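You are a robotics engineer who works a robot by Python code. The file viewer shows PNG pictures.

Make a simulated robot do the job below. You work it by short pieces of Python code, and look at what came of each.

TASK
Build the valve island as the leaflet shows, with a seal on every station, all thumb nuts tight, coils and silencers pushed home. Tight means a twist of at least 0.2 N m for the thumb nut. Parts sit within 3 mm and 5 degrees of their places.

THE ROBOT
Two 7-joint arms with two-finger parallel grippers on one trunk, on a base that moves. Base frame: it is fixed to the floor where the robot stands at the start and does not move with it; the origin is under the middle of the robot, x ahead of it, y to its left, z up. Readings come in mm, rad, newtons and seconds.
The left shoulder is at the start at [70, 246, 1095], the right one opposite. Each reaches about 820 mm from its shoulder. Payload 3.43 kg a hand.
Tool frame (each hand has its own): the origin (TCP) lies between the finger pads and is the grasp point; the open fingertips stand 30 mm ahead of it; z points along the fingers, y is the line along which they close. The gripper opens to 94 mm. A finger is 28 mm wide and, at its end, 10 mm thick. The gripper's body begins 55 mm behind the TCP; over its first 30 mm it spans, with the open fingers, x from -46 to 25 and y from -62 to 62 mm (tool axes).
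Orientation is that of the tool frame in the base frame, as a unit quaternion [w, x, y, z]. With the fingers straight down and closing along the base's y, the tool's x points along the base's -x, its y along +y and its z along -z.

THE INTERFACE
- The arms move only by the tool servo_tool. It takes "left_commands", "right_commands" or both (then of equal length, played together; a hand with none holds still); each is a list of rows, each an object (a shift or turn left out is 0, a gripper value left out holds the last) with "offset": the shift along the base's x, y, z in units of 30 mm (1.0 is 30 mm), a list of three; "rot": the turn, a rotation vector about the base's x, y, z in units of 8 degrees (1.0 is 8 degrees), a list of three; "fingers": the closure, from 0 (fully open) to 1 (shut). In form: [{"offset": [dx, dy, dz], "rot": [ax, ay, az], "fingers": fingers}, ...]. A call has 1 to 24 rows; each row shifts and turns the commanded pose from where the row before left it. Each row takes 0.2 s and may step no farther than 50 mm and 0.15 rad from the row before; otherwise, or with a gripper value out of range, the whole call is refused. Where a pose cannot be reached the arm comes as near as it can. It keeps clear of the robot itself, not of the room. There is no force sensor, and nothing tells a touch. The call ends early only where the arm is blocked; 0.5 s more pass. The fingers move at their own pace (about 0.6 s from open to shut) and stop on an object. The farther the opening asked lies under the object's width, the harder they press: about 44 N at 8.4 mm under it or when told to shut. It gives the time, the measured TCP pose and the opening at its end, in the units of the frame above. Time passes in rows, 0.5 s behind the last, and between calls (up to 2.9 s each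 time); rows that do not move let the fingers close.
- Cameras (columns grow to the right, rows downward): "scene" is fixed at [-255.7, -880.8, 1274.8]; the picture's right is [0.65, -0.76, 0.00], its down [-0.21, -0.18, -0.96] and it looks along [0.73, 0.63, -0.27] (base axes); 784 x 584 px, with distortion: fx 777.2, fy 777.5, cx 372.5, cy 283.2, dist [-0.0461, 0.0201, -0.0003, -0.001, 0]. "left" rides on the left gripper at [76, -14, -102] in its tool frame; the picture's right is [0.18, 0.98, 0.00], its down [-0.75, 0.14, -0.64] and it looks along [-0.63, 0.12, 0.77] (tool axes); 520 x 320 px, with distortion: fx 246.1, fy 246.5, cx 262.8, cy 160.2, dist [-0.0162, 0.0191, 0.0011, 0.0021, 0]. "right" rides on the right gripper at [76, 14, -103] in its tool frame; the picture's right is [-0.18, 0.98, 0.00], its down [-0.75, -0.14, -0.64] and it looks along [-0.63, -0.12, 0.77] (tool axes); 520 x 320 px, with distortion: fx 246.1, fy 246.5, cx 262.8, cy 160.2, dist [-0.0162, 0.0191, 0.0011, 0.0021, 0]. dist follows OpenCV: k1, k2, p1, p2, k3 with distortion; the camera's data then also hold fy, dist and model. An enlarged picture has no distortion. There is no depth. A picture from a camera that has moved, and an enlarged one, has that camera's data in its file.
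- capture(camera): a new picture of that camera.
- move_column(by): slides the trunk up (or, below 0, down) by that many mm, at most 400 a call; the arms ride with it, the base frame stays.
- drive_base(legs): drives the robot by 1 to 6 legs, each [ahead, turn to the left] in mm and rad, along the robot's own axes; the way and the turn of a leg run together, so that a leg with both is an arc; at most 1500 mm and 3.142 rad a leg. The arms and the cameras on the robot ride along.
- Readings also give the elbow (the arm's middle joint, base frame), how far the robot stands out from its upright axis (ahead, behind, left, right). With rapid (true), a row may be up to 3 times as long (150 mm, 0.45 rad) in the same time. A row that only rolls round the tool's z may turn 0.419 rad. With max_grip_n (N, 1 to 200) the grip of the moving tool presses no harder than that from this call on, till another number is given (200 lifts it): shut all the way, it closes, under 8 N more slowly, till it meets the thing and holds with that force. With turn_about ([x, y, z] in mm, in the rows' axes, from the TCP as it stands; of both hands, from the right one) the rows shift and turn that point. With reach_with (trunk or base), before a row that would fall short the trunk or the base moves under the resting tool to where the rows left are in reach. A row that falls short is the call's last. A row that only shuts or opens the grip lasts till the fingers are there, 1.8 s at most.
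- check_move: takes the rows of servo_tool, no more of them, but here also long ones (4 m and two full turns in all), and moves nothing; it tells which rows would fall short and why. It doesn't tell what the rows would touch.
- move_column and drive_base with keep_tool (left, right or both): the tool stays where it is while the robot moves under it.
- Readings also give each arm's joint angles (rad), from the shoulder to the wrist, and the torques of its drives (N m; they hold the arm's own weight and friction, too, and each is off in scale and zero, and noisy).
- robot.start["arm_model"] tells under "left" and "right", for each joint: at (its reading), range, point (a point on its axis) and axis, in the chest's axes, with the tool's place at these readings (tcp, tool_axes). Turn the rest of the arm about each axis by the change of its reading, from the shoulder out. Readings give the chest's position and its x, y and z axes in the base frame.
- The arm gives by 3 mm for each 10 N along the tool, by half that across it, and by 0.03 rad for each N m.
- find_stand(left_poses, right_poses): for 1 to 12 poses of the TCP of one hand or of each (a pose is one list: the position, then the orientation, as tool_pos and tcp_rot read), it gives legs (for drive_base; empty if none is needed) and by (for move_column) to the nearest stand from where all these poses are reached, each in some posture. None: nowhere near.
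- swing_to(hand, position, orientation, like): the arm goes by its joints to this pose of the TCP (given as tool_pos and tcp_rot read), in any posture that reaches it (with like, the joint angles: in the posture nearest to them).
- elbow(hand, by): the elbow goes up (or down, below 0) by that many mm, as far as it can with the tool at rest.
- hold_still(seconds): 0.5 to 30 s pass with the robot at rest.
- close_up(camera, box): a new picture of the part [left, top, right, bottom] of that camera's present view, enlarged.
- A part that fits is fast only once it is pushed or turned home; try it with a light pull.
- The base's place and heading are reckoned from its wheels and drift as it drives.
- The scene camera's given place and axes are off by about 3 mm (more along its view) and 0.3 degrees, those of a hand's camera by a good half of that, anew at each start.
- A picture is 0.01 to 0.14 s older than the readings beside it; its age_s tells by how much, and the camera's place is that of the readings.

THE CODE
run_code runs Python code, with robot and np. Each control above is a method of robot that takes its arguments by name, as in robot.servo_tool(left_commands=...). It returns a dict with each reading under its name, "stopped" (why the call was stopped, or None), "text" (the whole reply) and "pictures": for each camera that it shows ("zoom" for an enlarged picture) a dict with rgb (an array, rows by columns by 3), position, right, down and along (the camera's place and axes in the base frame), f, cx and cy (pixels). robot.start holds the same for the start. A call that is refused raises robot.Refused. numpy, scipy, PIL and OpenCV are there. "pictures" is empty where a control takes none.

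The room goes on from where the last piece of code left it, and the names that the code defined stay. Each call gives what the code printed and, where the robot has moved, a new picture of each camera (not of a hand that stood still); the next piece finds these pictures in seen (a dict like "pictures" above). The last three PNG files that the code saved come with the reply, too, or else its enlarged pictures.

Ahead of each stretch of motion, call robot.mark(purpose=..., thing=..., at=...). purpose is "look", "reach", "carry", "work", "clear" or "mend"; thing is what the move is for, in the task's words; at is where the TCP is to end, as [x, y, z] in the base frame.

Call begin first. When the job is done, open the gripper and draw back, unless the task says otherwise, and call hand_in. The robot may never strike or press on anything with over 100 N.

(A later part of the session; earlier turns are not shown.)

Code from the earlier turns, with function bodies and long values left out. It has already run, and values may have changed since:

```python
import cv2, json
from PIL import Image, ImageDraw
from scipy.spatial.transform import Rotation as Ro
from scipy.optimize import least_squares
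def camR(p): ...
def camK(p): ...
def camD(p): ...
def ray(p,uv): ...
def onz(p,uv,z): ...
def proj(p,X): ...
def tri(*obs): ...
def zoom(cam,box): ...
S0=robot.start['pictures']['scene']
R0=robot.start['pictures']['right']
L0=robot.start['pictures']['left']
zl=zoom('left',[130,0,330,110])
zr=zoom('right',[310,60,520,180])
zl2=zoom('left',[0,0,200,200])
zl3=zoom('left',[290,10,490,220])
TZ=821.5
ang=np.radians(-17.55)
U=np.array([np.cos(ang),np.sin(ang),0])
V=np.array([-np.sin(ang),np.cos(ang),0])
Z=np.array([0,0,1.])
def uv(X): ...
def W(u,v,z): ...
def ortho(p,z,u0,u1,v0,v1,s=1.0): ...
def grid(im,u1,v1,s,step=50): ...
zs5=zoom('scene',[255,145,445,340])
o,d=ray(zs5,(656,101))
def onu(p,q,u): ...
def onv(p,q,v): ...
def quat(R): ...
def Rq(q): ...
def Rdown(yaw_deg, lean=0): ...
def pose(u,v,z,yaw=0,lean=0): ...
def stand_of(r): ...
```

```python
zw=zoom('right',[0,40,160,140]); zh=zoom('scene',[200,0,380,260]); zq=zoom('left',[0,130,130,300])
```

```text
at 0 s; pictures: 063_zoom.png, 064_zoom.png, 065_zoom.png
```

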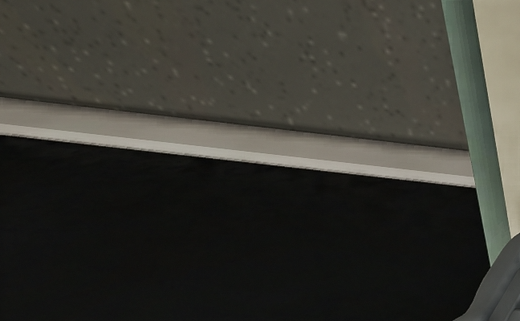

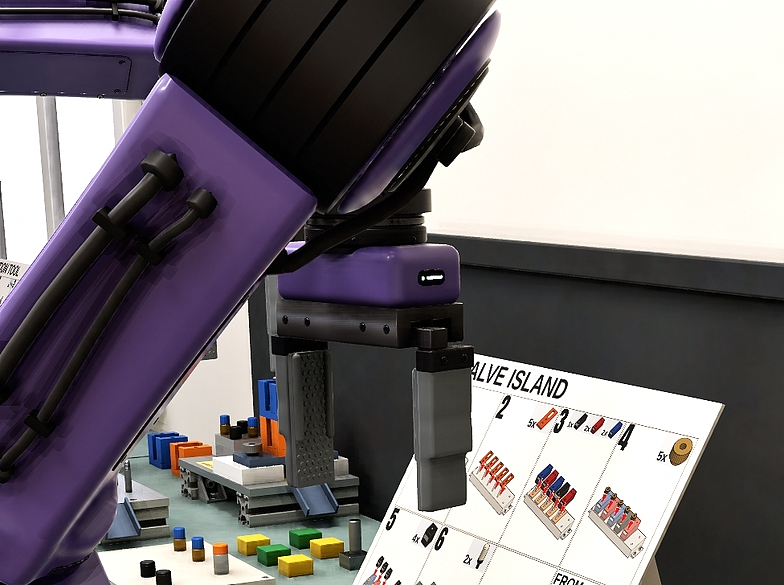

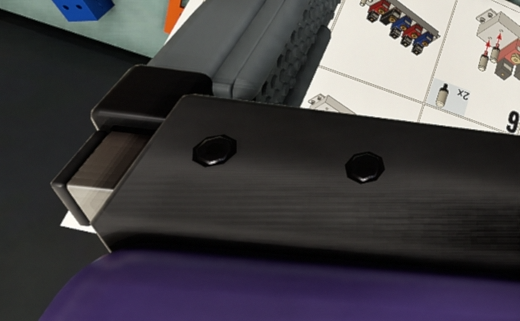

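```python
for q in [(0,97),(468,150)]: print('floor line',uv(onz(zw,q,0)))
for q in [(0,125),(472,177),(0,134),(474,187)]: print([onu(zw,q,u) for u in (950,960,970)])
print('leaflet top',uv(tri((zs5,(656,101)),(zq,(60,224)))[0]))
zf=zoom('scene',[230,110,345,235])
Rr=Rq(robot.start['right_tcp_rot']);Pr=np.array(robot.start['right_tool_pos'])
I=Image.fromarray(zf['rgb']);d=ImageDraw.Draw(I)
def box(d,p,P,R,x0,x1,y0,y1,z0,z1,col='yellow'):
    c=[(x,y,z) for x in(x0,x1) for y in(y0,y1) for z in(z0,z1)]
    q=proj(p,[P+R@np.array(k) for k in c])
    for i in range(8):
        for j in range(i):
            if bin(i^j).count('1')==1: d.line([*q[i],*q[j]],fill=col)
box(d,zf,Pr,Rr,-14,14,47,57,0,30);box(d,zf,Pr,Rr,-14,14,-57,-47,0,30);box(d,zf,Pr,Rr,-46,25,-62,62,-85,-55,'cyan')
I.save('f.png')
```

```text
floor line [  933.92 -1311.63     0.  ]
floor line [ 934.95 -607.39    0.  ]
[array([  950.  , -1274.23,    60.2 ]), array([  960.  , -1293.95,    41.11]), array([  970.  , -1313.67,    22.03])]
[array([ 950.  , -582.36,   61.38]), array([ 960.  , -590.71,   42.32]), array([ 970.  , -599.06,   23.26])]
[array([  950.  , -1252.98,    88.14]), array([  960.  , -1272.35,    69.52]), array([  970.  , -1291.72,    50.89])]
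[array([ 950.  , -568.36,   93.02]), array([ 960.  , -576.48,   74.48]), array([ 970.  , -584.6 ,   55.94])]
leaflet top [ 809.61  146.77 1086.63]
at 0 s; pictures: f.png
```

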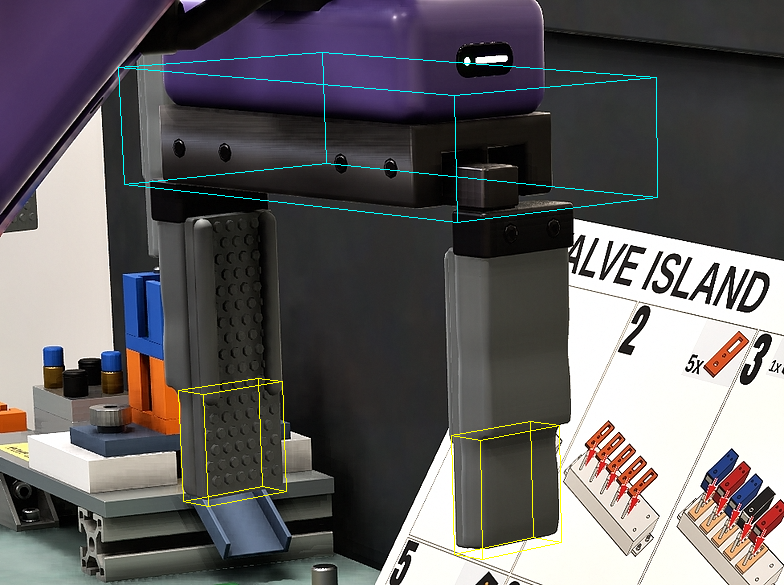

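```python
import time
t=time.time()
def zc(cam,c,k=6):
    w,h=(784,584) if cam=='scene' else (520,320)
    bw,bh=int(round(w/k)),int(round(h/k))
    l=int(np.clip(round(c[0]-bw/2),0,w-bw)); t=int(np.clip(round(c[1]-bh/2),0,h-bh))
    return zoom(cam,[l,t,l+bw,t+bh])
za=zc('scene',(480,335),6); zb=zc('scene',(275,325),6); zcc=zc('scene',(235,290),6)
print(time.time()-t, za['f'],za['rgb'].shape)
def crop(p,box,k,name):
    Image.fromarray(p['rgb']).crop(box).resize((int((box[2]-box[0])*k),int((box[3]-box[1])*k)),Image.BICUBIC).save(name)
```

```text
2.811269760131836 4628.9 (585, 784, 3)
at 0 s; pictures: 067_zoom.png, 068_zoom.png, 069_zoom.png
```

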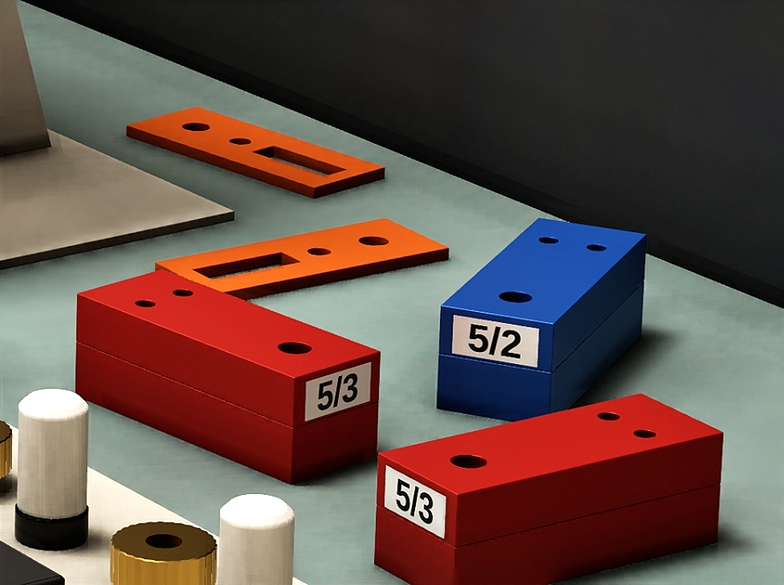

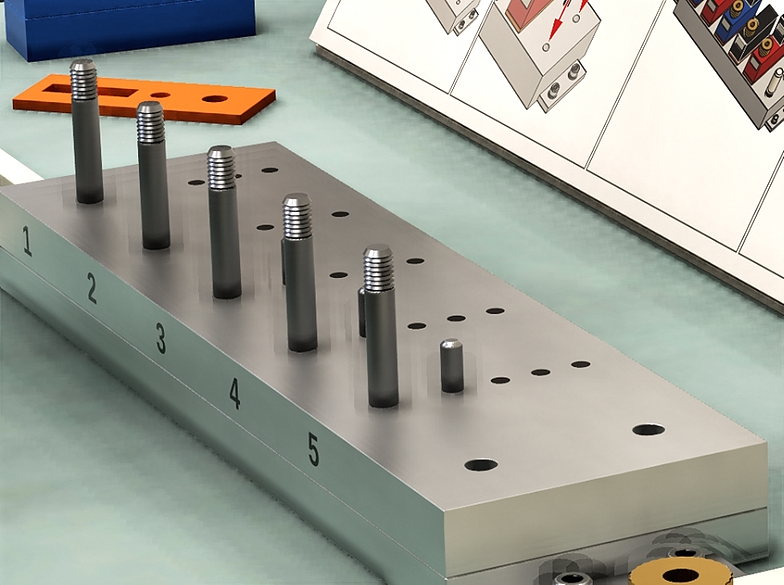

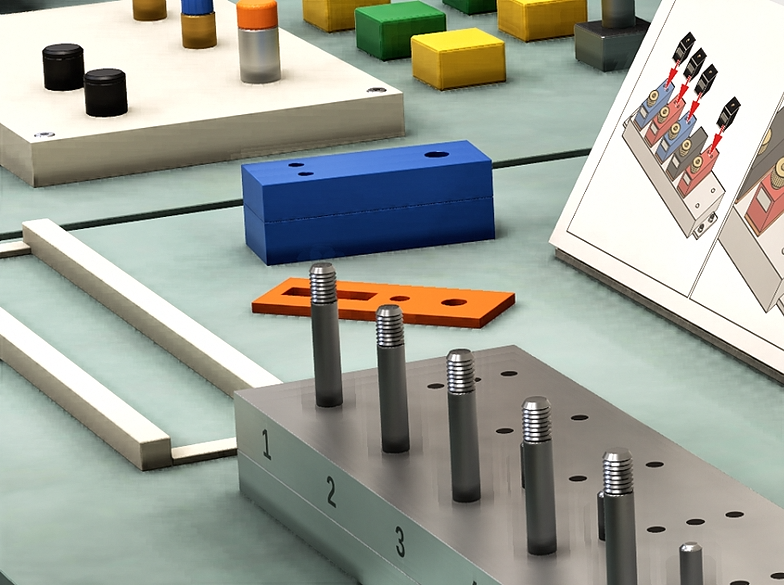

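```python
def hole(p,q,z,rad,show=False):
    # centre and diameter (mm) of a dark hole on the plane z, near the pixel q
    X=onz(p,q,z); c=uv(X); s=10; L=rad*1.7
    im=ortho(p,z,c[0]-L,c[0]+L,c[1]-L,c[1]+L,s).astype(float).max(2)
    h,w=im.shape; yy,xx=np.mgrid[:h,:w]; rr=np.hypot(yy-h/2,xx-w/2)/s
    bg=np.median(im[(rr>rad*1.35)&(rr<rad*1.7)]); fg=np.median(im[rr<rad*0.6])
    m=(im<(bg+fg)/2).astype(np.uint8); n,lab=cv2.connectedComponents(m); m=lab==lab[h//2,w//2]
    return np.array([c[0]+L-yy[m].mean()/s,c[1]+L-xx[m].mean()/s,2*np.sqrt(m.sum()/np.pi)/s])
MZ=853.6
for n,q,r in [('5a',(500,380),2.5),('5b',(541,372),2.5),('5c',(581,364),2.5),('4a',(416,326),2.5),('4c',(495,311),2.5),('3c',(415,261),2.5),('2c',(340,214),2.5),('1c',(269,170),2.5),('s1',(481,465),4),('s2',(648,429),4)]:
    print(n,hole(zb,q,MZ,r))
for n,q in [('stud5 base',(383.5,402.5)),('stud3 base',(227,294)),('pin5',(453,388.5)),('c',(444,512)),('c',(766,442)),('c',(275,141))]: print(n,uv(onz(zb,q,MZ)))
print('stud5 top',onu(zb,(378,248),491.8),'thread start',onu(zb,(380,286),491.8),'pin top',onu(zb,(451,342),510))
print('sealB',[uv(onz(za,q,825.5))[:2] for q in [(127,124.5),(198,107.5),(385,167),(315,187)]],hole(za,(196,127),825.5,4.7),hole(za,(240,141),825.5,3.2))
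print(' window',[uv(onz(za,q,825.5))[:2] for q in [(253,151),(275,146),(352,170),(329,176)]])
print('sealA',[uv(onz(za,q,825.5))[:2] for q in [(156,263),(386,219),(448.5,248.5)]],hole(za,(374,241),825.5,4.7),hole(za,(319,251.5),825.5,3.2))
print('sealC',[uv(onz(zcc,q,825.5))[:2] for q in [(252,303),(290,278),(515,292),(480,318)]],hole(zcc,(454,302),825.5,4.7),hole(zcc,(399,298.5),825.5,3.2))
for n,cs,hs in [('red1',[(78,293),(165,272),(381,351),(295,377)],[(294,348),(145,303.5),(182,293)]),('red2',[(378,454),(642,394),(723,432),(458,494)],[(469,461),(608,416),(645,434)]),('blue',[(440,306),(540,219),(646,234),(553,323)],[(515,297),(548,240),(596,248)])]:
    print(n,[uv(onz(za,q,851.6))[:2] for q in cs],[hole(za,q,851.6,r) for q,r in zip(hs,(4.7,2.8,2.8))])
print('blueL',[uv(onz(zcc,q,851.6))[:2] for q in [(242,164),(467,141),(492,161),(263,185)]],[hole(zcc,q,851.6,r) for q,r in zip([(437,155),(296,165),(305,174)],(4.7,2.8,2.8))])
print('heights',onu(za,(457,590),uv(onz(za,(458,494),851.6))[0]),onu(za,(290,483),uv(onz(za,(295,377),851.6))[0]),onu(za,(315,197),uv(onz(za,(315,187),825.5))[0]))
```

```text
5a [527.57 140.98   5.14]
5b [539.56 141.01   5.11]
5c [551.58 141.06   5.15]
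4a [527.44 192.8    5.15]
4c [551.44 192.89   5.11]
3c [551.3  244.7    5.12]
2c [551.18 296.45   5.15]
1c [551.05 348.24   5.08]
s1 [495.46  86.72   8.28]
s2 [543.5   86.95   8.26]
stud5 base [493.83 141.38 853.6 ]
stud3 base [493.66 245.38 853.6 ]
pin5 [514.05 141.53 853.6 ]
c [473.54  61.97 853.6 ]
c [565.02  62.86 853.6 ]
c [564.67 375.3  853.6 ]
stud5 top [491.8  136.73 897.99] thread start [491.8  136.35 887.71] pin top [510.   133.14 869.91]
sealB [array([875.97, 235.25]), array([906.72, 238.05]), array([918.6 , 156.59]), array([887.34, 152.31])] [893.52 221.83   8.68] [896.28 202.08   6.69]
 window [array([893.42, 191.49]), array([902.59, 191.96]), array([907.85, 159.65]), array([897.92, 158.67])]
sealA [array([802.62, 120.42]), array([886.28, 116.48]), array([884.59,  85.21])] [870.06 102.77   8.49] [850.05 103.69   6.57]
sealC [array([544.01, 553.94]), array([566.33, 576.51]), array([626.2 , 518.98]), array([603.42, 496.04])] [603.28 518.77   8.32] [589.23 532.92   6.44]
red1 [array([724.3 ,  51.27]), array([754.86,  52.75]), array([765.6 , -27.84]), array([734.26, -31.3 ])] [array([747.65, -13.81,   8.66]), array([734.8 ,  34.94,   5.21]), array([748.73,  36.58,   5.3 ])]
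red2 [array([718.1 , -85.01]), array([802.36, -87.93]), array([ 801.36, -118.83]), array([ 717.86, -115.81])] [array([ 733.94, -100.41,    8.7 ]), array([784.24, -95.24,   5.34]), array([ 783.74, -109.19,    5.25])]
blue [array([801.53,  -8.79]), array([873.52,  33.3 ]), array([890.23,   7.36]), array([818.55, -35.16])] [array([823.66, -13.71,   8.65]), array([863.02,  17.95,   5.23]), array([870.22,   6.01,   5.26])]
blueL [array([573.72, 639.6 ]), array([655.75, 628.03]), array([651.98, 596.26]), array([569.65, 607.67])] [array([638.63, 616.12,   8.51]), array([589.86, 628.87,   5.32]), array([588.09, 614.99,   5.08])]
heights [ 717.86 -117.    826.92] [734.26 -30.72 821.95] [887.34 152.14 822.28]
at 0 s; pictures: none, as the robot has not moved
```

```python
AM=robot.start['arm_model']
def fk(h,q,full=False):
    m=AM[h];R=np.eye(3);t=np.zeros(3);pts=[];axs=[]
    for i in range(7):
        a=np.array(m['axis'][i]);a=a/np.linalg.norm(a);p=np.array(m['point'][i])
        pts.append(R@p+t);axs.append(R@a)
        Ri=Ro.from_rotvec(a*(q[i]-m['at'][i])).as_matrix()
        t=t+R@(p-Ri@p);R=R@Ri
    P=R@np.array(m['tcp'])+t;T=R@np.array(m['tool_axes']).T
    return (P,T,np.array(pts),np.array(axs)) if full else (P,T)
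def chest(su,sv,hd,z=1095.):
    return W(su,sv,z),Ro.from_rotvec(Z*(ang+np.radians(hd))).as_matrix()
def ik(h,P,R,ch,q0=None,wreg=0.3):
    c,C=ch;Pc=C.T@(P-c);Rc=C.T@R;m=AM[h];rg=np.array(m['range'])
    q0=np.array(m['at']) if q0 is None else np.array(q0)
    q0=np.clip(q0,rg[:,0]+.03,rg[:,1]-.03)
    def f(q):
        p,r=fk(h,q);return np.r_[p-Pc,200*Ro.from_matrix(r@Rc.T).as_rotvec(),wreg*(q-q0)*np.array([1,1,1,1,1,1,.2])]
    s=least_squares(f,q0,bounds=(rg[:,0]+.02,rg[:,1]-.02))
    _,_,pts,_=fk(h,s.x,True)
    return s.x,float(np.linalg.norm(s.fun[:6])),uv(C@pts[3]+c),uv(C@pts[5]+c)
def test(st,items):
    ch=chest(*st)
    for n,h,u,v,z,yaw,lean in items:
        q,e,el,wr=ik(h,W(u,v,z),Rdown(yaw,lean),ch); print(f'{n:8s}{h:6s}',q,round(e,1),'elb',el.round(),'wr',wr.round())
print('stand 1');test((135,260,-25),[('C','left',589,533,852,135,0),('C2','left',589,533,852,-45,0),('D','left',790,620,852,90,0),('E?','left',890,630,852,0,0),('st1','left',511,348,884,0,0),('st3','left',511,244,884,0,0),('blueL','left',618,619,862,172,0),('blueL','left',618,619,862,-188,0)])
print('stand 2');test((135,260,35),[('A','right',850,104,852,177,0),('B','right',896,190,850,-82,-30),('blueR','right',841,-3,862,31,0),('red1','right',745,6,862,97,0),('red2','right',754,-101,862,0,0),('st5','right',511,141,884,0,0),('st1','right',511,348,884,0,0),('st1','left',511,348,884,0,0),('coil4','right',560,-190,880,0,0)])
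```

```text
stand 1
C       left   [ 2.76  0.23 -0.66  2.34  0.28 -0.43  2.05] 0.0 elb [ 452.  478. 1344.] wr [ 589.  533. 1042.]
C2      left   [ 2.79  0.28 -0.66  2.34  0.12 -0.42 -0.96] 0.0 elb [ 448.  492. 1344.] wr [ 589.  533. 1042.]
D       left   [ 2.5   0.78 -0.37  1.39 -0.14 -1.01  1.75] 0.0 elb [ 520.  585. 1238.] wr [ 790.  620. 1042.]
E?      left   [ 1.85  0.84  0.24  0.57 -0.04 -1.48  0.26] 0.0 elb [ 572.  561. 1123.] wr [ 890.  630. 1042.]
st1     left   [ 2.26  1.3   0.78  2.49 -1.   -1.67  2.05] 17.2 elb [ 498.  664. 1141.] wr [ 532.  337. 1073.]
st3     left   [ 2.78  0.06  0.38  2.36 -0.25 -0.57  1.27] 0.0 elb [ 422.  404. 1356.] wr [ 511.  244. 1074.]
blueL   left   [ 2.13  2.18  1.09  2.12 -1.09 -2.15 -2.11] 0.0 elb [ 305.  731. 1006.] wr [ 618.  619. 1052.]
blueL   left   [ 2.13  2.18  1.09  2.12 -1.09 -2.15 -2.11] 0.0 elb [ 305.  731. 1006.] wr [ 618.  619. 1052.]
stand 2
A       right  [ 2.34  1.11  0.32  1.38 -0.74 -1.34 -2.13] 0.0 elb [ 577.  -42. 1171.] wr [ 850.  104. 1042.]
B       right  [ 1.94  0.96  0.54  0.96  0.01 -1.3   1.89] 0.0 elb [ 608.   11. 1136.] wr [ 909.   96. 1015.]
blueR   right  [ 2.6   1.52  0.37  1.38 -0.98 -1.69  0.41] 0.0 elb [ 529. -117. 1103.] wr [ 841.   -3. 1052.]
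red1    right  [ 2.37  1.96  0.86  1.85 -1.11 -2.09 -0.39] 0.0 elb [ 453. -156. 1018.] wr [ 745.    6. 1052.]
red2    right  [ 2.31  2.06  1.03  1.65 -1.14 -2.15  1.02] 0.0 elb [ 427. -163. 1007.] wr [ 754. -101. 1052.]
st5     right  [ 2.26  1.87  0.82  2.49 -0.81 -2.19  2.09] 54.1 elb [ 465. -155. 1038.] wr [ 583.  158. 1066.]
st1     right  [ 2.37  0.66  0.72  2.32 -0.94 -1.15  2.22] 0.0 elb [ 577.   71. 1251.] wr [ 511.  348. 1074.]
st1     left   [ 2.35 -0.38  0.93  1.56 -0.28 -1.04  0.96] 0.0 elb [ 287.  509. 1265.] wr [ 511.  348. 1074.]
coil4   right  [ 2.95  0.48 -1.5   2.09  0.47 -0.68 -0.97] 0.0 elb [ 465.   -4. 1333.] wr [ 560. -190. 1070.]
at 0 s; pictures: none, as the robot has not moved
```

```python
LOG=[]
def rd(r):
    LOG.append({k:v for k,v in r.items() if k not in('pictures','text')})
    global last; last=r
    return r
robot.mark(purpose='reach',thing='seals at the left of the bench',at=[float(x) for x in W(589,533,852)])
r=rd(robot.drive_base(legs=[[0,0.752],[275,0],[0,-0.55]]))
print(r['text'])
```

```text
time: 5.7
left_tool_pos: [707.6, 450.7, 1149.7]
left_tcp_rot: [0.0, -0.111, 0.994, 0.0]
left_grip_width: 93.8
left_joint angles: [2.548, 0.175, 0.604, 1.161, 0.148, -1.88, 1.059]
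left_joint torques: [15.28, 1.0, 4.13, -7.37, 0.04, -0.11, -0.1]
left_elbow: [379.1, 516.4, 1321.6]
right_tool_pos: [609.3, 89.7, 1119.4]
right_tcp_rot: [0.001, -0.113, 0.994, 0.0]
right_grip_width: 94.0
right_joint angles: [2.896, 0.749, 0.761, 2.028, -0.133, -1.82, 1.426]
right_joint torques: [9.32, -3.58, 6.38, -7.0, 0.03, 0.18, 0.05]
right_elbow: [434.0, -199.1, 1307.3]
trunk travel left (down, up): [-675.0, 165.0]
robot x, y, heading: [200.4, 182.9, 0.222]
stands out: [617.0, 272.0, 356.0, 506.0]
chest position: [196.2, 187.3, 1094.8]
chest axes: [[0.9751, 0.2218, -0.0001], [-0.2218, 0.9751, -0.0006], [0.0, 0.0006, 1.0]]
at 6 s; pictures: scene, right, left
```

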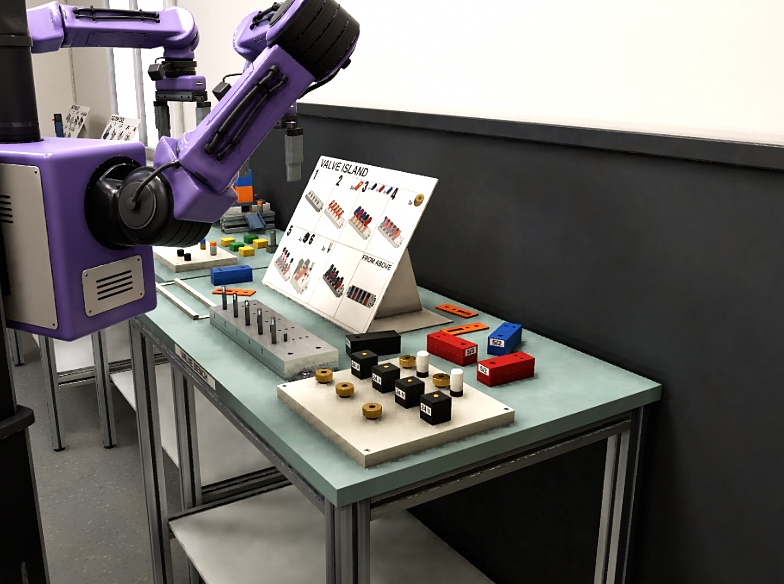

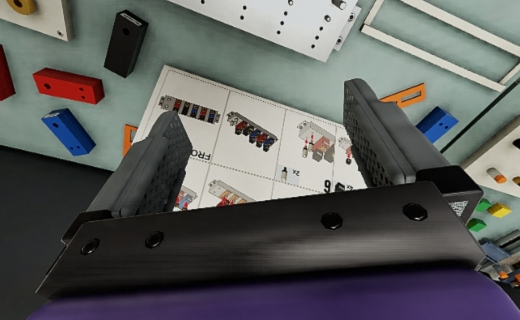

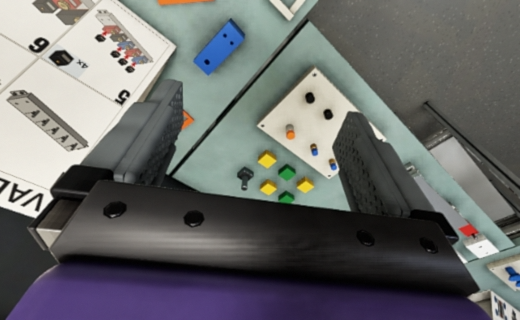

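```python
S1,R1,L1=seen['scene'],seen['right'],seen['left']
z1=zoom('scene',[295,150,385,235]); z2=zoom('left',[90,0,290,200])
grid(ortho(L1,TZ,500,1000,350,850,1.6),1000,850,1.6).save('o_l.png')
Image.fromarray(z1['rgb']).save('a.png');Image.fromarray(z2['rgb']).save('b.png')
print(L1['position'],uv(L1['position']))
```

```text
[ 636.7  419.9 1250.8] [ 480.45  592.34 1250.8 ]
at 6 s; pictures: o_l.png, a.png, b.png
```

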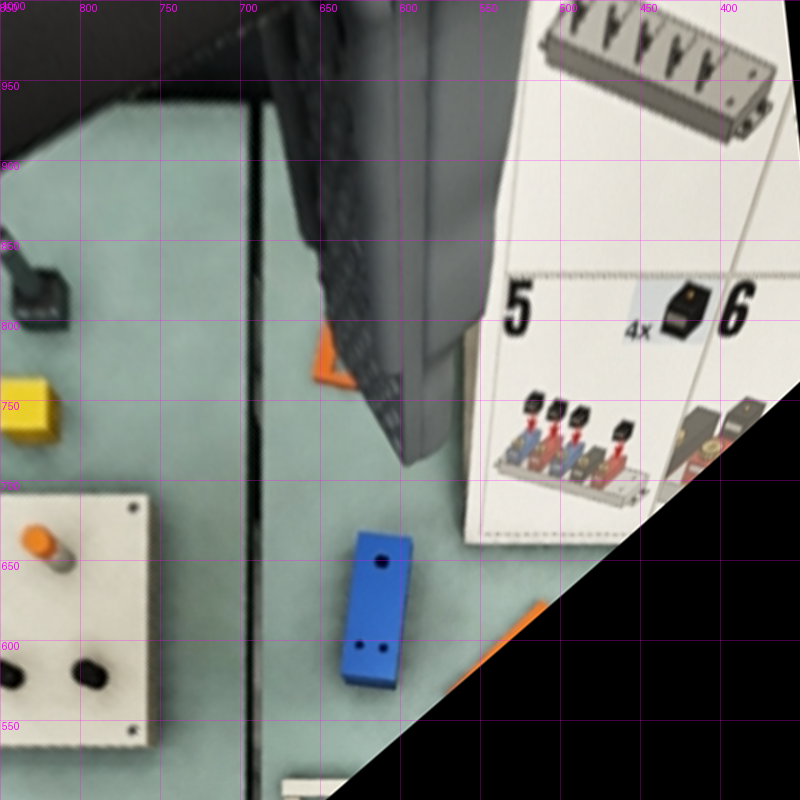

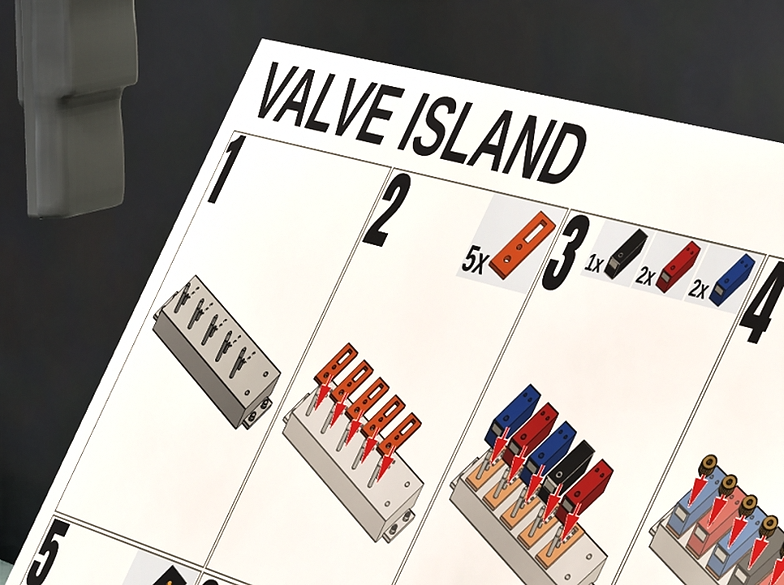

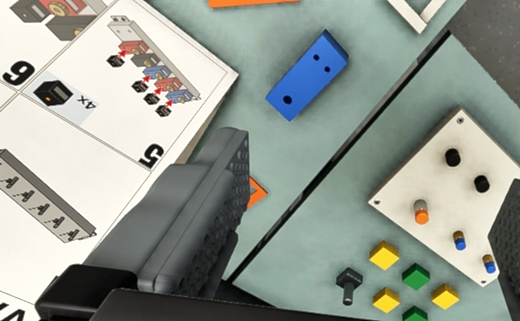

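```python
zhand=zoom('scene',[130,10,260,130]); Image.fromarray(zhand['rgb']).save('a.png')
r=rd(robot.drive_base(legs=[[0,-0.15]]))
print(r['text'])
L2=r['pictures']['left'];R2=r['pictures']['right']
grid(ortho(L2,TZ,500,1000,350,850,1.6),1000,850,1.6).save('o_l.png')
```

```text
time: 7.4
left_tool_pos: [742.9, 370.8, 1149.2]
left_tcp_rot: [0.001, -0.037, 0.999, 0.001]
left_grip_width: 93.8
left_joint angles: [2.548, 0.175, 0.602, 1.162, 0.148, -1.878, 1.059]
left_joint torques: [14.8, 0.68, 4.41, -8.02, 0.01, -0.15, -0.03]
left_elbow: [426.8, 486.5, 1319.8]
right_tool_pos: [590.7, 27.6, 1119.2]
right_tcp_rot: [-0.001, -0.037, 0.999, 0.0]
right_grip_width: 94.0
right_joint angles: [2.896, 0.75, 0.759, 2.03, -0.134, -1.819, 1.426]
right_joint torques: [9.68, -3.24, 6.46, -6.45, 0.01, 0.1, -0.02]
right_elbow: [372.4, -230.7, 1305.9]
trunk travel left (down, up): [-675.0, 165.0]
robot x, y, heading: [193.6, 184.6, 0.074]
stands out: [616.0, 272.0, 356.0, 506.0]
chest position: [196.4, 187.2, 1094.8]
chest axes: [[0.9973, 0.0728, -0.0002], [-0.0728, 0.9973, -0.0005], [0.0002, 0.0005, 1.0]]
Traceback (most recent call last):
  File "code19", line 5, in <module>
    L2=r['pictures']['left'];R2=r['pictures']['right']
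       ~~~~~~~~~~~~~^^^^^^^^
KeyError: 'left'
at 7 s; pictures: scene, right, left, a.png
```

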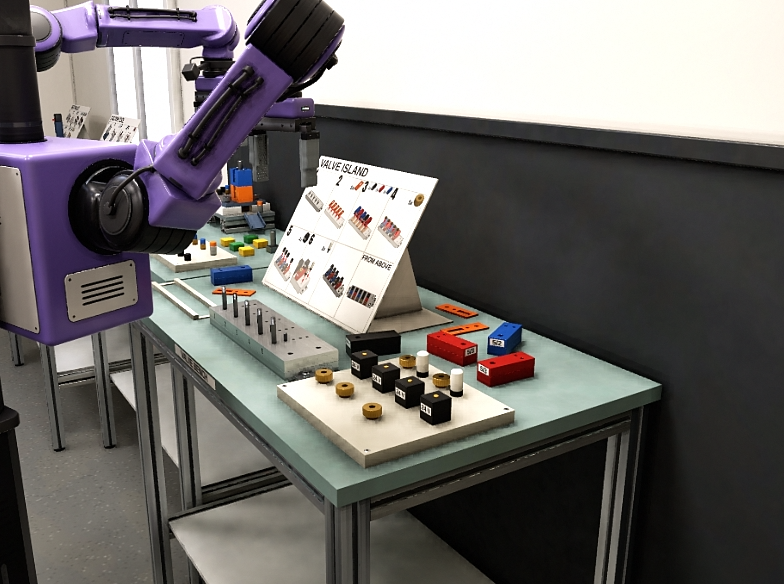

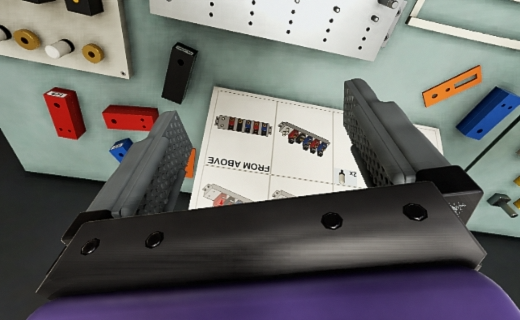

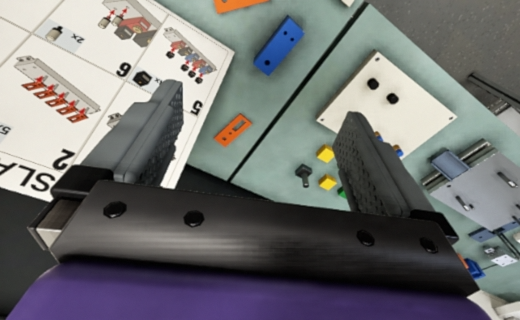

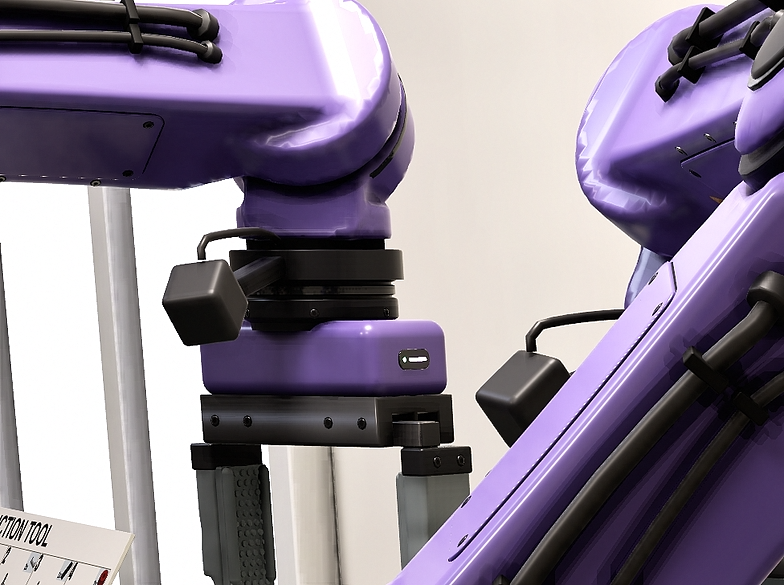

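```python
src=r'''
from scipy.ndimage import map_coordinates, gaussian_filter
B=np.eye(4);B[:3,:3]=np.array([U,V,Z])      # base -> bench axes
def Tm(R,p):
    T=np.eye(4);T[:3,:3]=R;T[:3,3]=p;return T
inv=np.linalg.inv
def Tx(x): return Tm(Ro.from_rotvec(x[3:6]).as_matrix(),x[:3])
def xT(T): return np.r_[T[:3,3],Ro.from_matrix(T[:3,:3]).as_rotvec()]
def ap(T,X): return np.asarray(X,float)@T[:3,:3].T+T[:3,3]
def Tz(u,v,z,yaw=0): return Tm(Ro.from_rotvec([0,0,np.radians(yaw)]).as_matrix(),[u,v,z])
def desc(T):
    return np.r_[T[:3,3],Ro.from_matrix(T[:3,:3]).as_euler('xyz',degrees=True)]
def camT(p): return B@Tm(camR(p).T,p['position'])   # camera -> bench, as told
def toolT(r,h): return B@Tm(Rq(r[h+'_tcp_rot']),r[h+'_tool_pos'])
def pc(p,c):
    x=c[...,0]/c[...,2];y=c[...,1]/c[...,2];k=camD(p);r2=x*x+y*y
    f=1+k[0]*r2+k[1]*r2*r2
    xd=x*f+2*k[2]*x*y+k[3]*(r2+2*x*x); yd=y*f+k[2]*(r2+2*y*y)+2*k[3]*x*y
    K=camK(p);return np.stack([xd*K[0,0]+K[0,2],yd*K[1,1]+K[1,2]],-1)
def shot(cam,box=None,k=3):
    w,h=(784,584) if cam=='scene' else (520,320)
    if box is None: box=[0,0,w,225 if cam!='scene' else h]
    bw,bh=int(w/k),int(h/k);tiles=[]
    nx=max(1,int(np.ceil((box[2]-box[0]-8)/(bw-8))));ny=max(1,int(np.ceil((box[3]-box[1]-6)/(bh-6))))
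    xs=np.linspace(box[0],box[2]-bw,nx) if nx>1 else [(box[0]+box[2]-bw)/2]
    ys=np.linspace(box[1],box[3]-bh,ny) if ny>1 else [(box[1]+box[3]-bh)/2]
    for y in ys:
        for x in xs:
            x=int(np.clip(x,0,w-bw));y_=int(np.clip(y,0,h-bh));tiles.append(zoom(cam,[x,y_,x+bw,y_+bh]))
    if len(tiles)==1: return tiles[0]
    f=float(np.mean([t['f'] for t in tiles]))
    x0=min(-t['cx']/t['f'] for t in tiles);y0=min(-t['cy']/t['f'] for t in tiles)
    x1=max((t['rgb'].shape[1]-t['cx'])/t['f'] for t in tiles);y1=max((t['rgb'].shape[0]-t['cy'])/t['f'] for t in tiles)
    Wd,H=int((x1-x0)*f),int((y1-y0)*f);out=np.zeros((H,Wd,3),np.uint8);best=np.full((H,Wd),-1.)
    yy,xx=np.mgrid[:H,:Wd]
    for t in tiles:
        mx=((xx/f+x0)*t['f']+t['cx']).astype(np.float32);my=((yy/f+y0)*t['f']+t['cy']).astype(np.float32)
        hh,ww=t['rgb'].shape[:2];d=np.minimum(np.minimum(mx,ww-1-mx),np.minimum(my,hh-1-my))
        m=d>best;out[m]=cv2.remap(np.ascontiguousarray(t['rgb']),mx,my,cv2.INTER_CUBIC,borderMode=cv2.BORDER_REPLICATE)[m];best[m]=d[m]
    p=dict(tiles[0]);p.update(rgb=out,f=f,cx=-x0*f,cy=-y0*f);return p
def circ(c,r,n=20,a0=0,a1=360):
    a=np.radians(np.linspace(a0,a1,n,endpoint=(a1-a0<360)))
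    return np.c_[c[0]+r*np.cos(a),c[1]+r*np.sin(a),np.full(n,c[2]),-np.sin(a),np.cos(a),np.zeros(n)]
def seg(a,b,step=2.5,m=1.5):
    a=np.array(a,float);b=np.array(b,float);L=np.linalg.norm(b-a);t=(b-a)/L
    s=np.linspace(m,L-m,max(2,int(L/step)));return np.c_[a+s[:,None]*t,np.tile(t,(len(s),1))]
def rect(x0,x1,y0,y1,z,step=2.5):
    c=[(x0,y0,z),(x1,y0,z),(x1,y1,z),(x0,y1,z)];return np.vstack([seg(c[i],c[(i+1)%4],step) for i in range(4)])
def hidden(o,X,boxes):
    # X (n,3) hidden from eye o by any (T,lo,hi) box
    hid=np.zeros(len(X),bool)
    for T,lo,hi in boxes:
        Ti=inv(T);a=ap(Ti,o);d=ap(Ti,X)-a;d[np.abs(d)<1e-9]=1e-9
        t0=(np.array(lo)-a)/d;t1=(np.array(hi)-a)/d
        tn=np.minimum(t0,t1).max(1);tf=np.maximum(t0,t1).min(1)
        hid|=(tn<tf)&(tf>0)&(tn<0.9985)
    return hid
def handboxes(T,w,m=1.5):
    h=w/2
    return [(T,(-14-m,h-m,0),(14+m,h+10+m,30+m)),(T,(-14-m,-h-10-m,0),(14+m,-h+m,30+m)),(T,(-15-m,h-m,-60),(15+m,h+16+m,1)),(T,(-15-m,-h-16-m,-60),(15+m,-h+m,1)),(T,(-20,-58,-100),(20,58,-55))]
def prep(p):
    if '_g' not in p: p['_g']=gaussian_filter(np.sqrt(p['rgb'].astype(np.float32)+4)*16,(0.8,0.8,0))
    return p['_g']
def edges(p,Tco,E,rng,thr=4.):
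    g=prep(p);c=ap(Tco,E[:,:3]);q=pc(p,c);q2=pc(p,ap(Tco,E[:,:3]+0.1*E[:,3:6]));t=q2-q;t/=np.linalg.norm(t,axis=1)[:,None]+1e-12
    n=np.c_[-t[:,1],t[:,0]];s=np.arange(-rng-1,rng+1.01,0.5)
    P=q[:,None]+n[:,None]*s[None,:,None];prof=0
    for o in(-1,0,1):
        Q=P+o*t[:,None];prof=prof+np.stack([map_coordinates(g[...,k],[Q[...,1],Q[...,0]],order=1,mode='nearest') for k in range(3)],-1)/3
    gr=np.linalg.norm(prof[:,2:]-prof[:,:-2],axis=2);sm=s[1:-1]
    i=np.argmax(gr*np.exp(-0.35*(sm/rng)**2),1);ar=np.arange(len(i))
    for _ in range(3):
        j=np.clip(i,1,len(sm)-2);i=j+np.argmax(np.stack([gr[ar,j-1],gr[ar,j],gr[ar,j+1]],1),1)-1
    ok=(i>0)&(i<len(sm)-1);i=np.clip(i,1,len(sm)-2)
    a,b,c_=gr[ar,i-1],gr[ar,i],gr[ar,i+1];off=sm[i]+0.25*(a-c_)/np.minimum(a-2*b+c_,-1e-6)
    H,Wd=g.shape[:2];ok&=(b>thr)&(c[:,2]>0)&(q[:,0]>4)&(q[:,0]<Wd-5)&(q[:,1]>4)&(q[:,1]<H-5)
    return q+n*off[:,None],n,ok
def fit(items,nx,sig,rngs=(10,5,3,2.5),x0=None,spx=0.5,thr=4.):
    # items: (picture, x -> T camera<-object, edge samples); sig: prior on x
    x=np.zeros(nx) if x0 is None else np.array(x0,float)
    for rng in rngs:
        M=[(p,F,E)+edges(p,F(x),E,rng,thr) for p,F,E in items if len(E)]
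        def res(y): return np.concatenate([((pc(p,ap(F(y),E[ok,:3]))-e[ok])*n[ok]).sum(1) for p,F,E,e,n,ok in M])
        for it in range(5):
            r0=res(x);sc=max(spx,rng/(3+it));w=1/np.sqrt(1+(r0/sc)**2)/spx
            J=np.stack([(res(x+np.eye(nx)[i]*sig[i]*1e-4)-r0)/1e-4 for i in range(nx)],1)
            A=np.vstack([J*w[:,None],np.eye(nx)]);b=np.r_[r0*w,x/sig]
            x=x-np.linalg.lstsq(A,b,rcond=None)[0]*sig
    r0=res(x);sd=np.sqrt(np.diag(inv(A.T@A)))*sig
    return x,dict(n=len(r0),of=sum(len(i[2]) for i in items),med=round(float(np.median(abs(r0))),2),inl=round(float(np.mean(abs(r0)<1)),2),sd=sd)
def draw(p,layers,name,box=None,k=1):
    im=p['rgb'];x0=y0=0
    if box is not None:
        x0,y0=max(0,int(box[0])),max(0,int(box[1]));im=im[y0:int(box[3]),x0:int(box[2])]
    im=cv2.resize(np.ascontiguousarray(im),None,fx=k,fy=k,interpolation=cv2.INTER_CUBIC)
    for T,E,col in layers:
        for q in pc(p,ap(T,E[:,:3])):
            if np.all(abs(q)<1e4): cv2.circle(im,(int(((q[0]-x0+.5)*k-.5)*16),int(((q[1]-y0+.5)*k-.5)*16)),14,col,-1,cv2.LINE_AA,4)
    Image.fromarray(im).save(name)
def onp(p,Tc,q,z,ax=2):
    n=cv2.undistortPoints(np.array([[q]],float),camK(p),camD(p))[0,0];d=Tc[:3,:3]@np.r_[n,1];o=Tc[:3,3]
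    return o+d*(z-o[ax])/d[ax]
def withT(p,Tc):
    T=inv(B)@Tc;q=dict(p);q.update(position=T[:3,3],right=T[:3,0],down=T[:3,1],along=T[:3,2]);return q
SU=491.8;SV={i:348.-52*(i-1) for i in range(1,6)};MZ=853.6
def ports(i): return np.vstack([circ((SU+d,SV[i],MZ),2.55,14) for d in(34,46,58)])
SILH=[(SU+2,SV[5]-54),(SU+50,SV[5]-54)]
E_SIL=np.vstack([circ((a,b,MZ),4.15,20) for a,b in SILH])
E_MAN=np.vstack([ports(i) for i in range(1,6)]+[E_SIL])
STUDS=[(np.eye(4),(SU-5,SV[i]-5,MZ),(SU+5,SV[i]+5,MZ+46)) for i in SV]+[(np.eye(4),(SU+16,SV[i]-4,MZ),(SU+24,SV[i]+4,MZ+15)) for i in SV]
E_SEAL=np.vstack([rect(-16,68,-16,16,4),circ((0,0,4),4.3,24),circ((20,0,4),3.3,18)])
E_VALVE=np.vstack([rect(-16,68,-16,16,30),circ((0,0,30),4.3,24),circ((50,7,30),2.6,16),circ((50,-7,30),2.6,16)])
E_BLANK=E_VALVE[:-32]
def vis(E,T,Tc,boxes): return E[~hidden(Tc[:3,3],ap(T,E[:,:3]),boxes)]
'''
open('lib1.py','w').write(src);exec(src)
L2,R2,S2=seen['left'],seen['right'],seen['scene']
for h,p in(('left',L2),('right',R2)): print(h,desc(inv(toolT(last,h))@camT(p)))
for h,p in(('left',L1),('right',R1)): print(h,desc(inv(toolT(LOG[0],h))@camT(p)))
for h,p in(('left',L0),('right',R0)): print(h,desc(inv(toolT(robot.start,h))@camT(p)))
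t=time.time();mr=shot('right');print(time.time()-t,mr['rgb'].shape)
draw(mr,[(inv(camT(mr)),E_MAN,(255,0,0))],'a.png')
draw(zb,[(inv(camT(zb)),E_MAN,(255,0,0))],'b.png')
```

```text
left [  78.2   -14.64 -102.09  -39.79   -0.13   79.41]
right [  76.58   14.   -101.95  -40.15    0.05  100.49]
left [  75.95  -14.4  -101.1   -39.97    0.01   79.26]
right [  76.92   13.53 -103.36  -39.92   -0.07  100.76]
left [  77.28  -14.15 -101.95  -40.14   -0.01   79.19]
right [  76.37   14.26 -101.3   -39.89   -0.2   100.75]
6.399935960769653 (681, 1557, 3)
at 7 s; pictures: a.png, b.png
```

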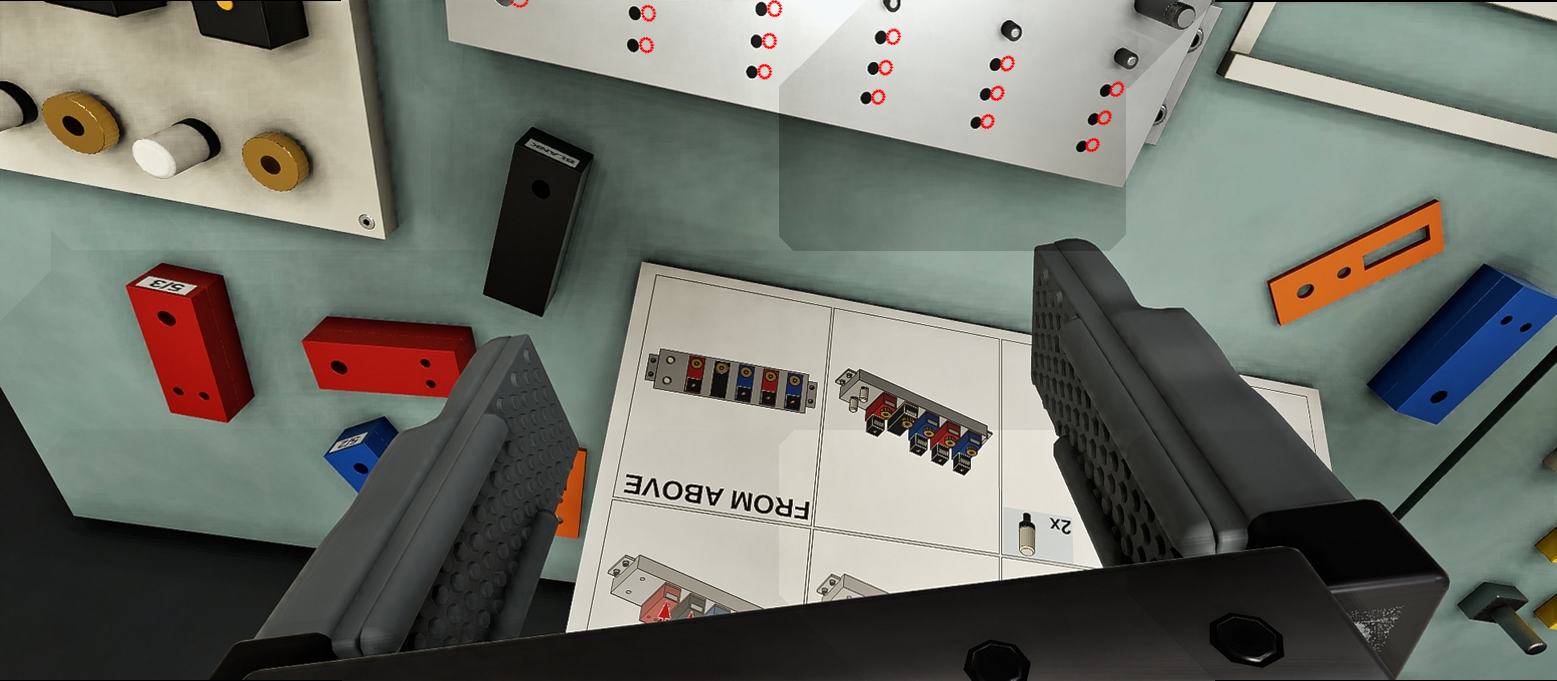

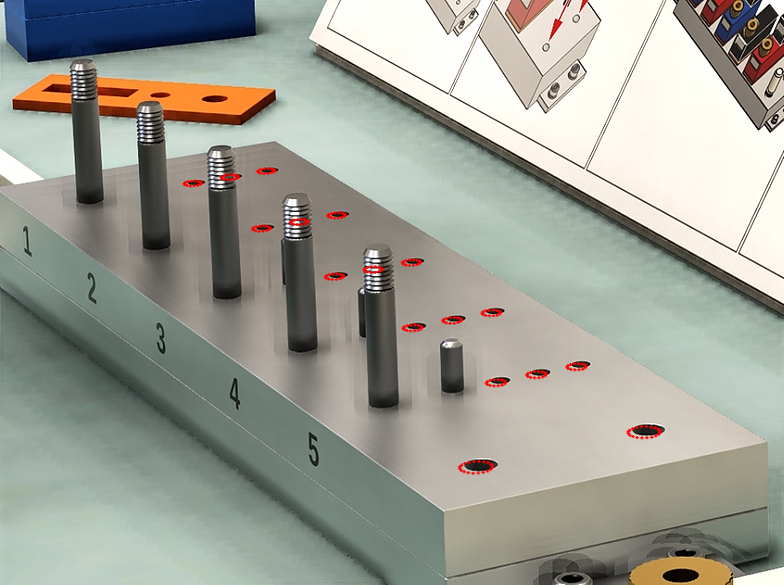

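```python
src=open('lib1.py').read()
src=src.replace("out=np.zeros((H,Wd,3),np.uint8);best=np.full((H,Wd),-1.)","acc=np.zeros((H,Wd,3));best=np.zeros((H,Wd))")
src=src.replace("m=d>best;out[m]=cv2.remap(np.ascontiguousarray(t['rgb']),mx,my,cv2.INTER_CUBIC,borderMode=cv2.BORDER_REPLICATE)[m];best[m]=d[m]",
"""im=cv2.remap(np.ascontiguousarray(t['rgb']),mx,my,cv2.INTER_CUBIC,borderMode=cv2.BORDER_REPLICATE).astype(float);w_=np.clip(d,0,None)
        ov=(w_>0)&(best>0)
        if ov.sum()>200: im*=np.clip(np.median((acc[ov].sum(1)/best[ov]+3)/(im[ov].sum(1)+3)),.6,1.6)
        acc+=im*w_[...,None];best+=w_""")
src=src.replace("p=dict(tiles[0]);p.update(rgb=out,","out=np.clip(acc/np.maximum(best,1e-9)[...,None],0,255).astype(np.uint8)\n    p=dict(tiles[0]);p.update(rgb=out,")
src=src.replace("(box[2]-box[0]-8)/(bw-8)","(box[2]-box[0]-14)/(bw-14)").replace("(box[3]-box[1]-6)/(bh-6)","(box[3]-box[1]-12)/(bh-12)")
open('lib1.py','w').write(src);exec(src)
def chestT(r): return B@Tm(np.array(r['chest axes']).T,r['chest position'])
for h,ps in(('left',(L0,L1,L2)),('right',(R0,R1,R2))):
    for p,r in zip(ps,(robot.start,LOG[0],last)):
        q=r[h+'_joint angles'];P,R=fk(h,q)
        print(h,'cam/chest',desc(inv(chestT(r))@camT(p)),'tool/chest',desc(inv(chestT(r))@toolT(r,h))[:3],'fk',P)
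def loc(p,T0,E=None,boxes=[],sig=(3,3,3,.006,.006,.006),rngs=(12,6,3,2.5),c=(520,240,853)):
    # refine camera->bench T0 on world edges E
    E=vis(E_MAN if E is None else E,np.eye(4),T0,STUDS+boxes)
    F=lambda x: inv(T0@Tx(x))
    x,i=fit([(p,F,E)],6,np.array(sig),rngs);return T0@Tx(x),i
Ts,i=loc(zb,camT(zb),rngs=(5,3,2.5,2));print(desc(inv(camT(zb))@Ts),i)
Tl,i=loc(zl,camT(zl),rngs=(4,3,2));print(desc(inv(camT(zl))@Tl),i)
Tr,i=loc(zr,camT(zr),boxes=handboxes(toolT(robot.start,'right'),94),rngs=(4,3,2));print(desc(inv(camT(zr))@Tr),i)
Tr2,i=loc(mr,Tz(0,7,0)@camT(mr),sig=(6,6,6,.01,.01,.01),rngs=(6,4,3,2));print(desc(Tr2@inv(camT(mr))),Tr2[:3,3]-camT(mr)[:3,3],i)
draw(mr,[(inv(Tr2),E_MAN,(255,0,0))],'a.png',box=(400,0,1300,250),k=1.5)
draw(zb,[(inv(Ts),np.vstack([E_MAN]+[circ((SU,SV[i],MZ+z),r_) for i in SV for z,r_ in((0,4),(45,2.6))]+[circ((SU+20,SV[5],MZ+z),r_) for z,r_ in((0,3),(14,1.8))]),(255,0,0))],'b.png',box=(150,130,700,500),k=2)
```

```text
left cam/chest [482.28 130.22 155.84 139.97  -0.01 100.7 ] tool/chest [559.39 144.21  53.74] fk [557.67 143.17  54.64]
left cam/chest [481.09 129.01 156.13 140.02  -0.04 100.67] tool/chest [557.07 143.38  55.04] fk [557.21 143.28  54.64]
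left cam/chest [480.01 128.32 156.46 140.06   0.02 100.66] tool/chest [558.43 143.31  54.58] fk [557.36 143.66  54.06]
right cam/chest [ 304.09 -173.09  125.65  140.03   -0.04   79.37] tool/chest [ 380.7  -186.8    24.46] fk [ 379.77 -187.23   25.05]
right cam/chest [ 303.98 -173.52  127.73  139.97    0.03   79.4 ] tool/chest [ 381.16 -186.81   24.53] fk [ 380.19 -187.53   25.69]
right cam/chest [ 305.23 -174.05  126.47  139.96   -0.07   79.58] tool/chest [ 381.65 -187.9    24.38] fk [ 379.98 -187.93   24.79]
[-0.98  0.42 -2.13 -0.01  0.01  0.13] {'n': 199, 'of': 199, 'med': 0.13, 'inl': 1.0, 'sd': array([0.57, 0.67, 1.36, 0.  , 0.  , 0.  ])}
[-0.15  0.06 -1.1  -0.18 -0.01  0.01] {'n': 182, 'of': 250, 'med': 0.73, 'inl': 0.65, 'sd': array([1.33, 1.6 , 0.8 , 0.  , 0.  , 0.  ])}
[ 2.13 -0.04  0.96 -0.11 -0.03 -0.18] {'n': 115, 'of': 115, 'med': 0.46, 'inl': 1.0, 'sd': array([0.8 , 1.61, 1.53, 0.  , 0.  , 0.  ])}
[ 2.16  2.1  -2.55 -0.19 -0.2   0.06] [-2.35  6.56 -1.49] {'n': 196, 'of': 250, 'med': 0.39, 'inl': 1.0, 'sd': array([0.85, 2.05, 1.18, 0.01, 0.  , 0.  ])}
at 7 s; pictures: a.png, b.png
```

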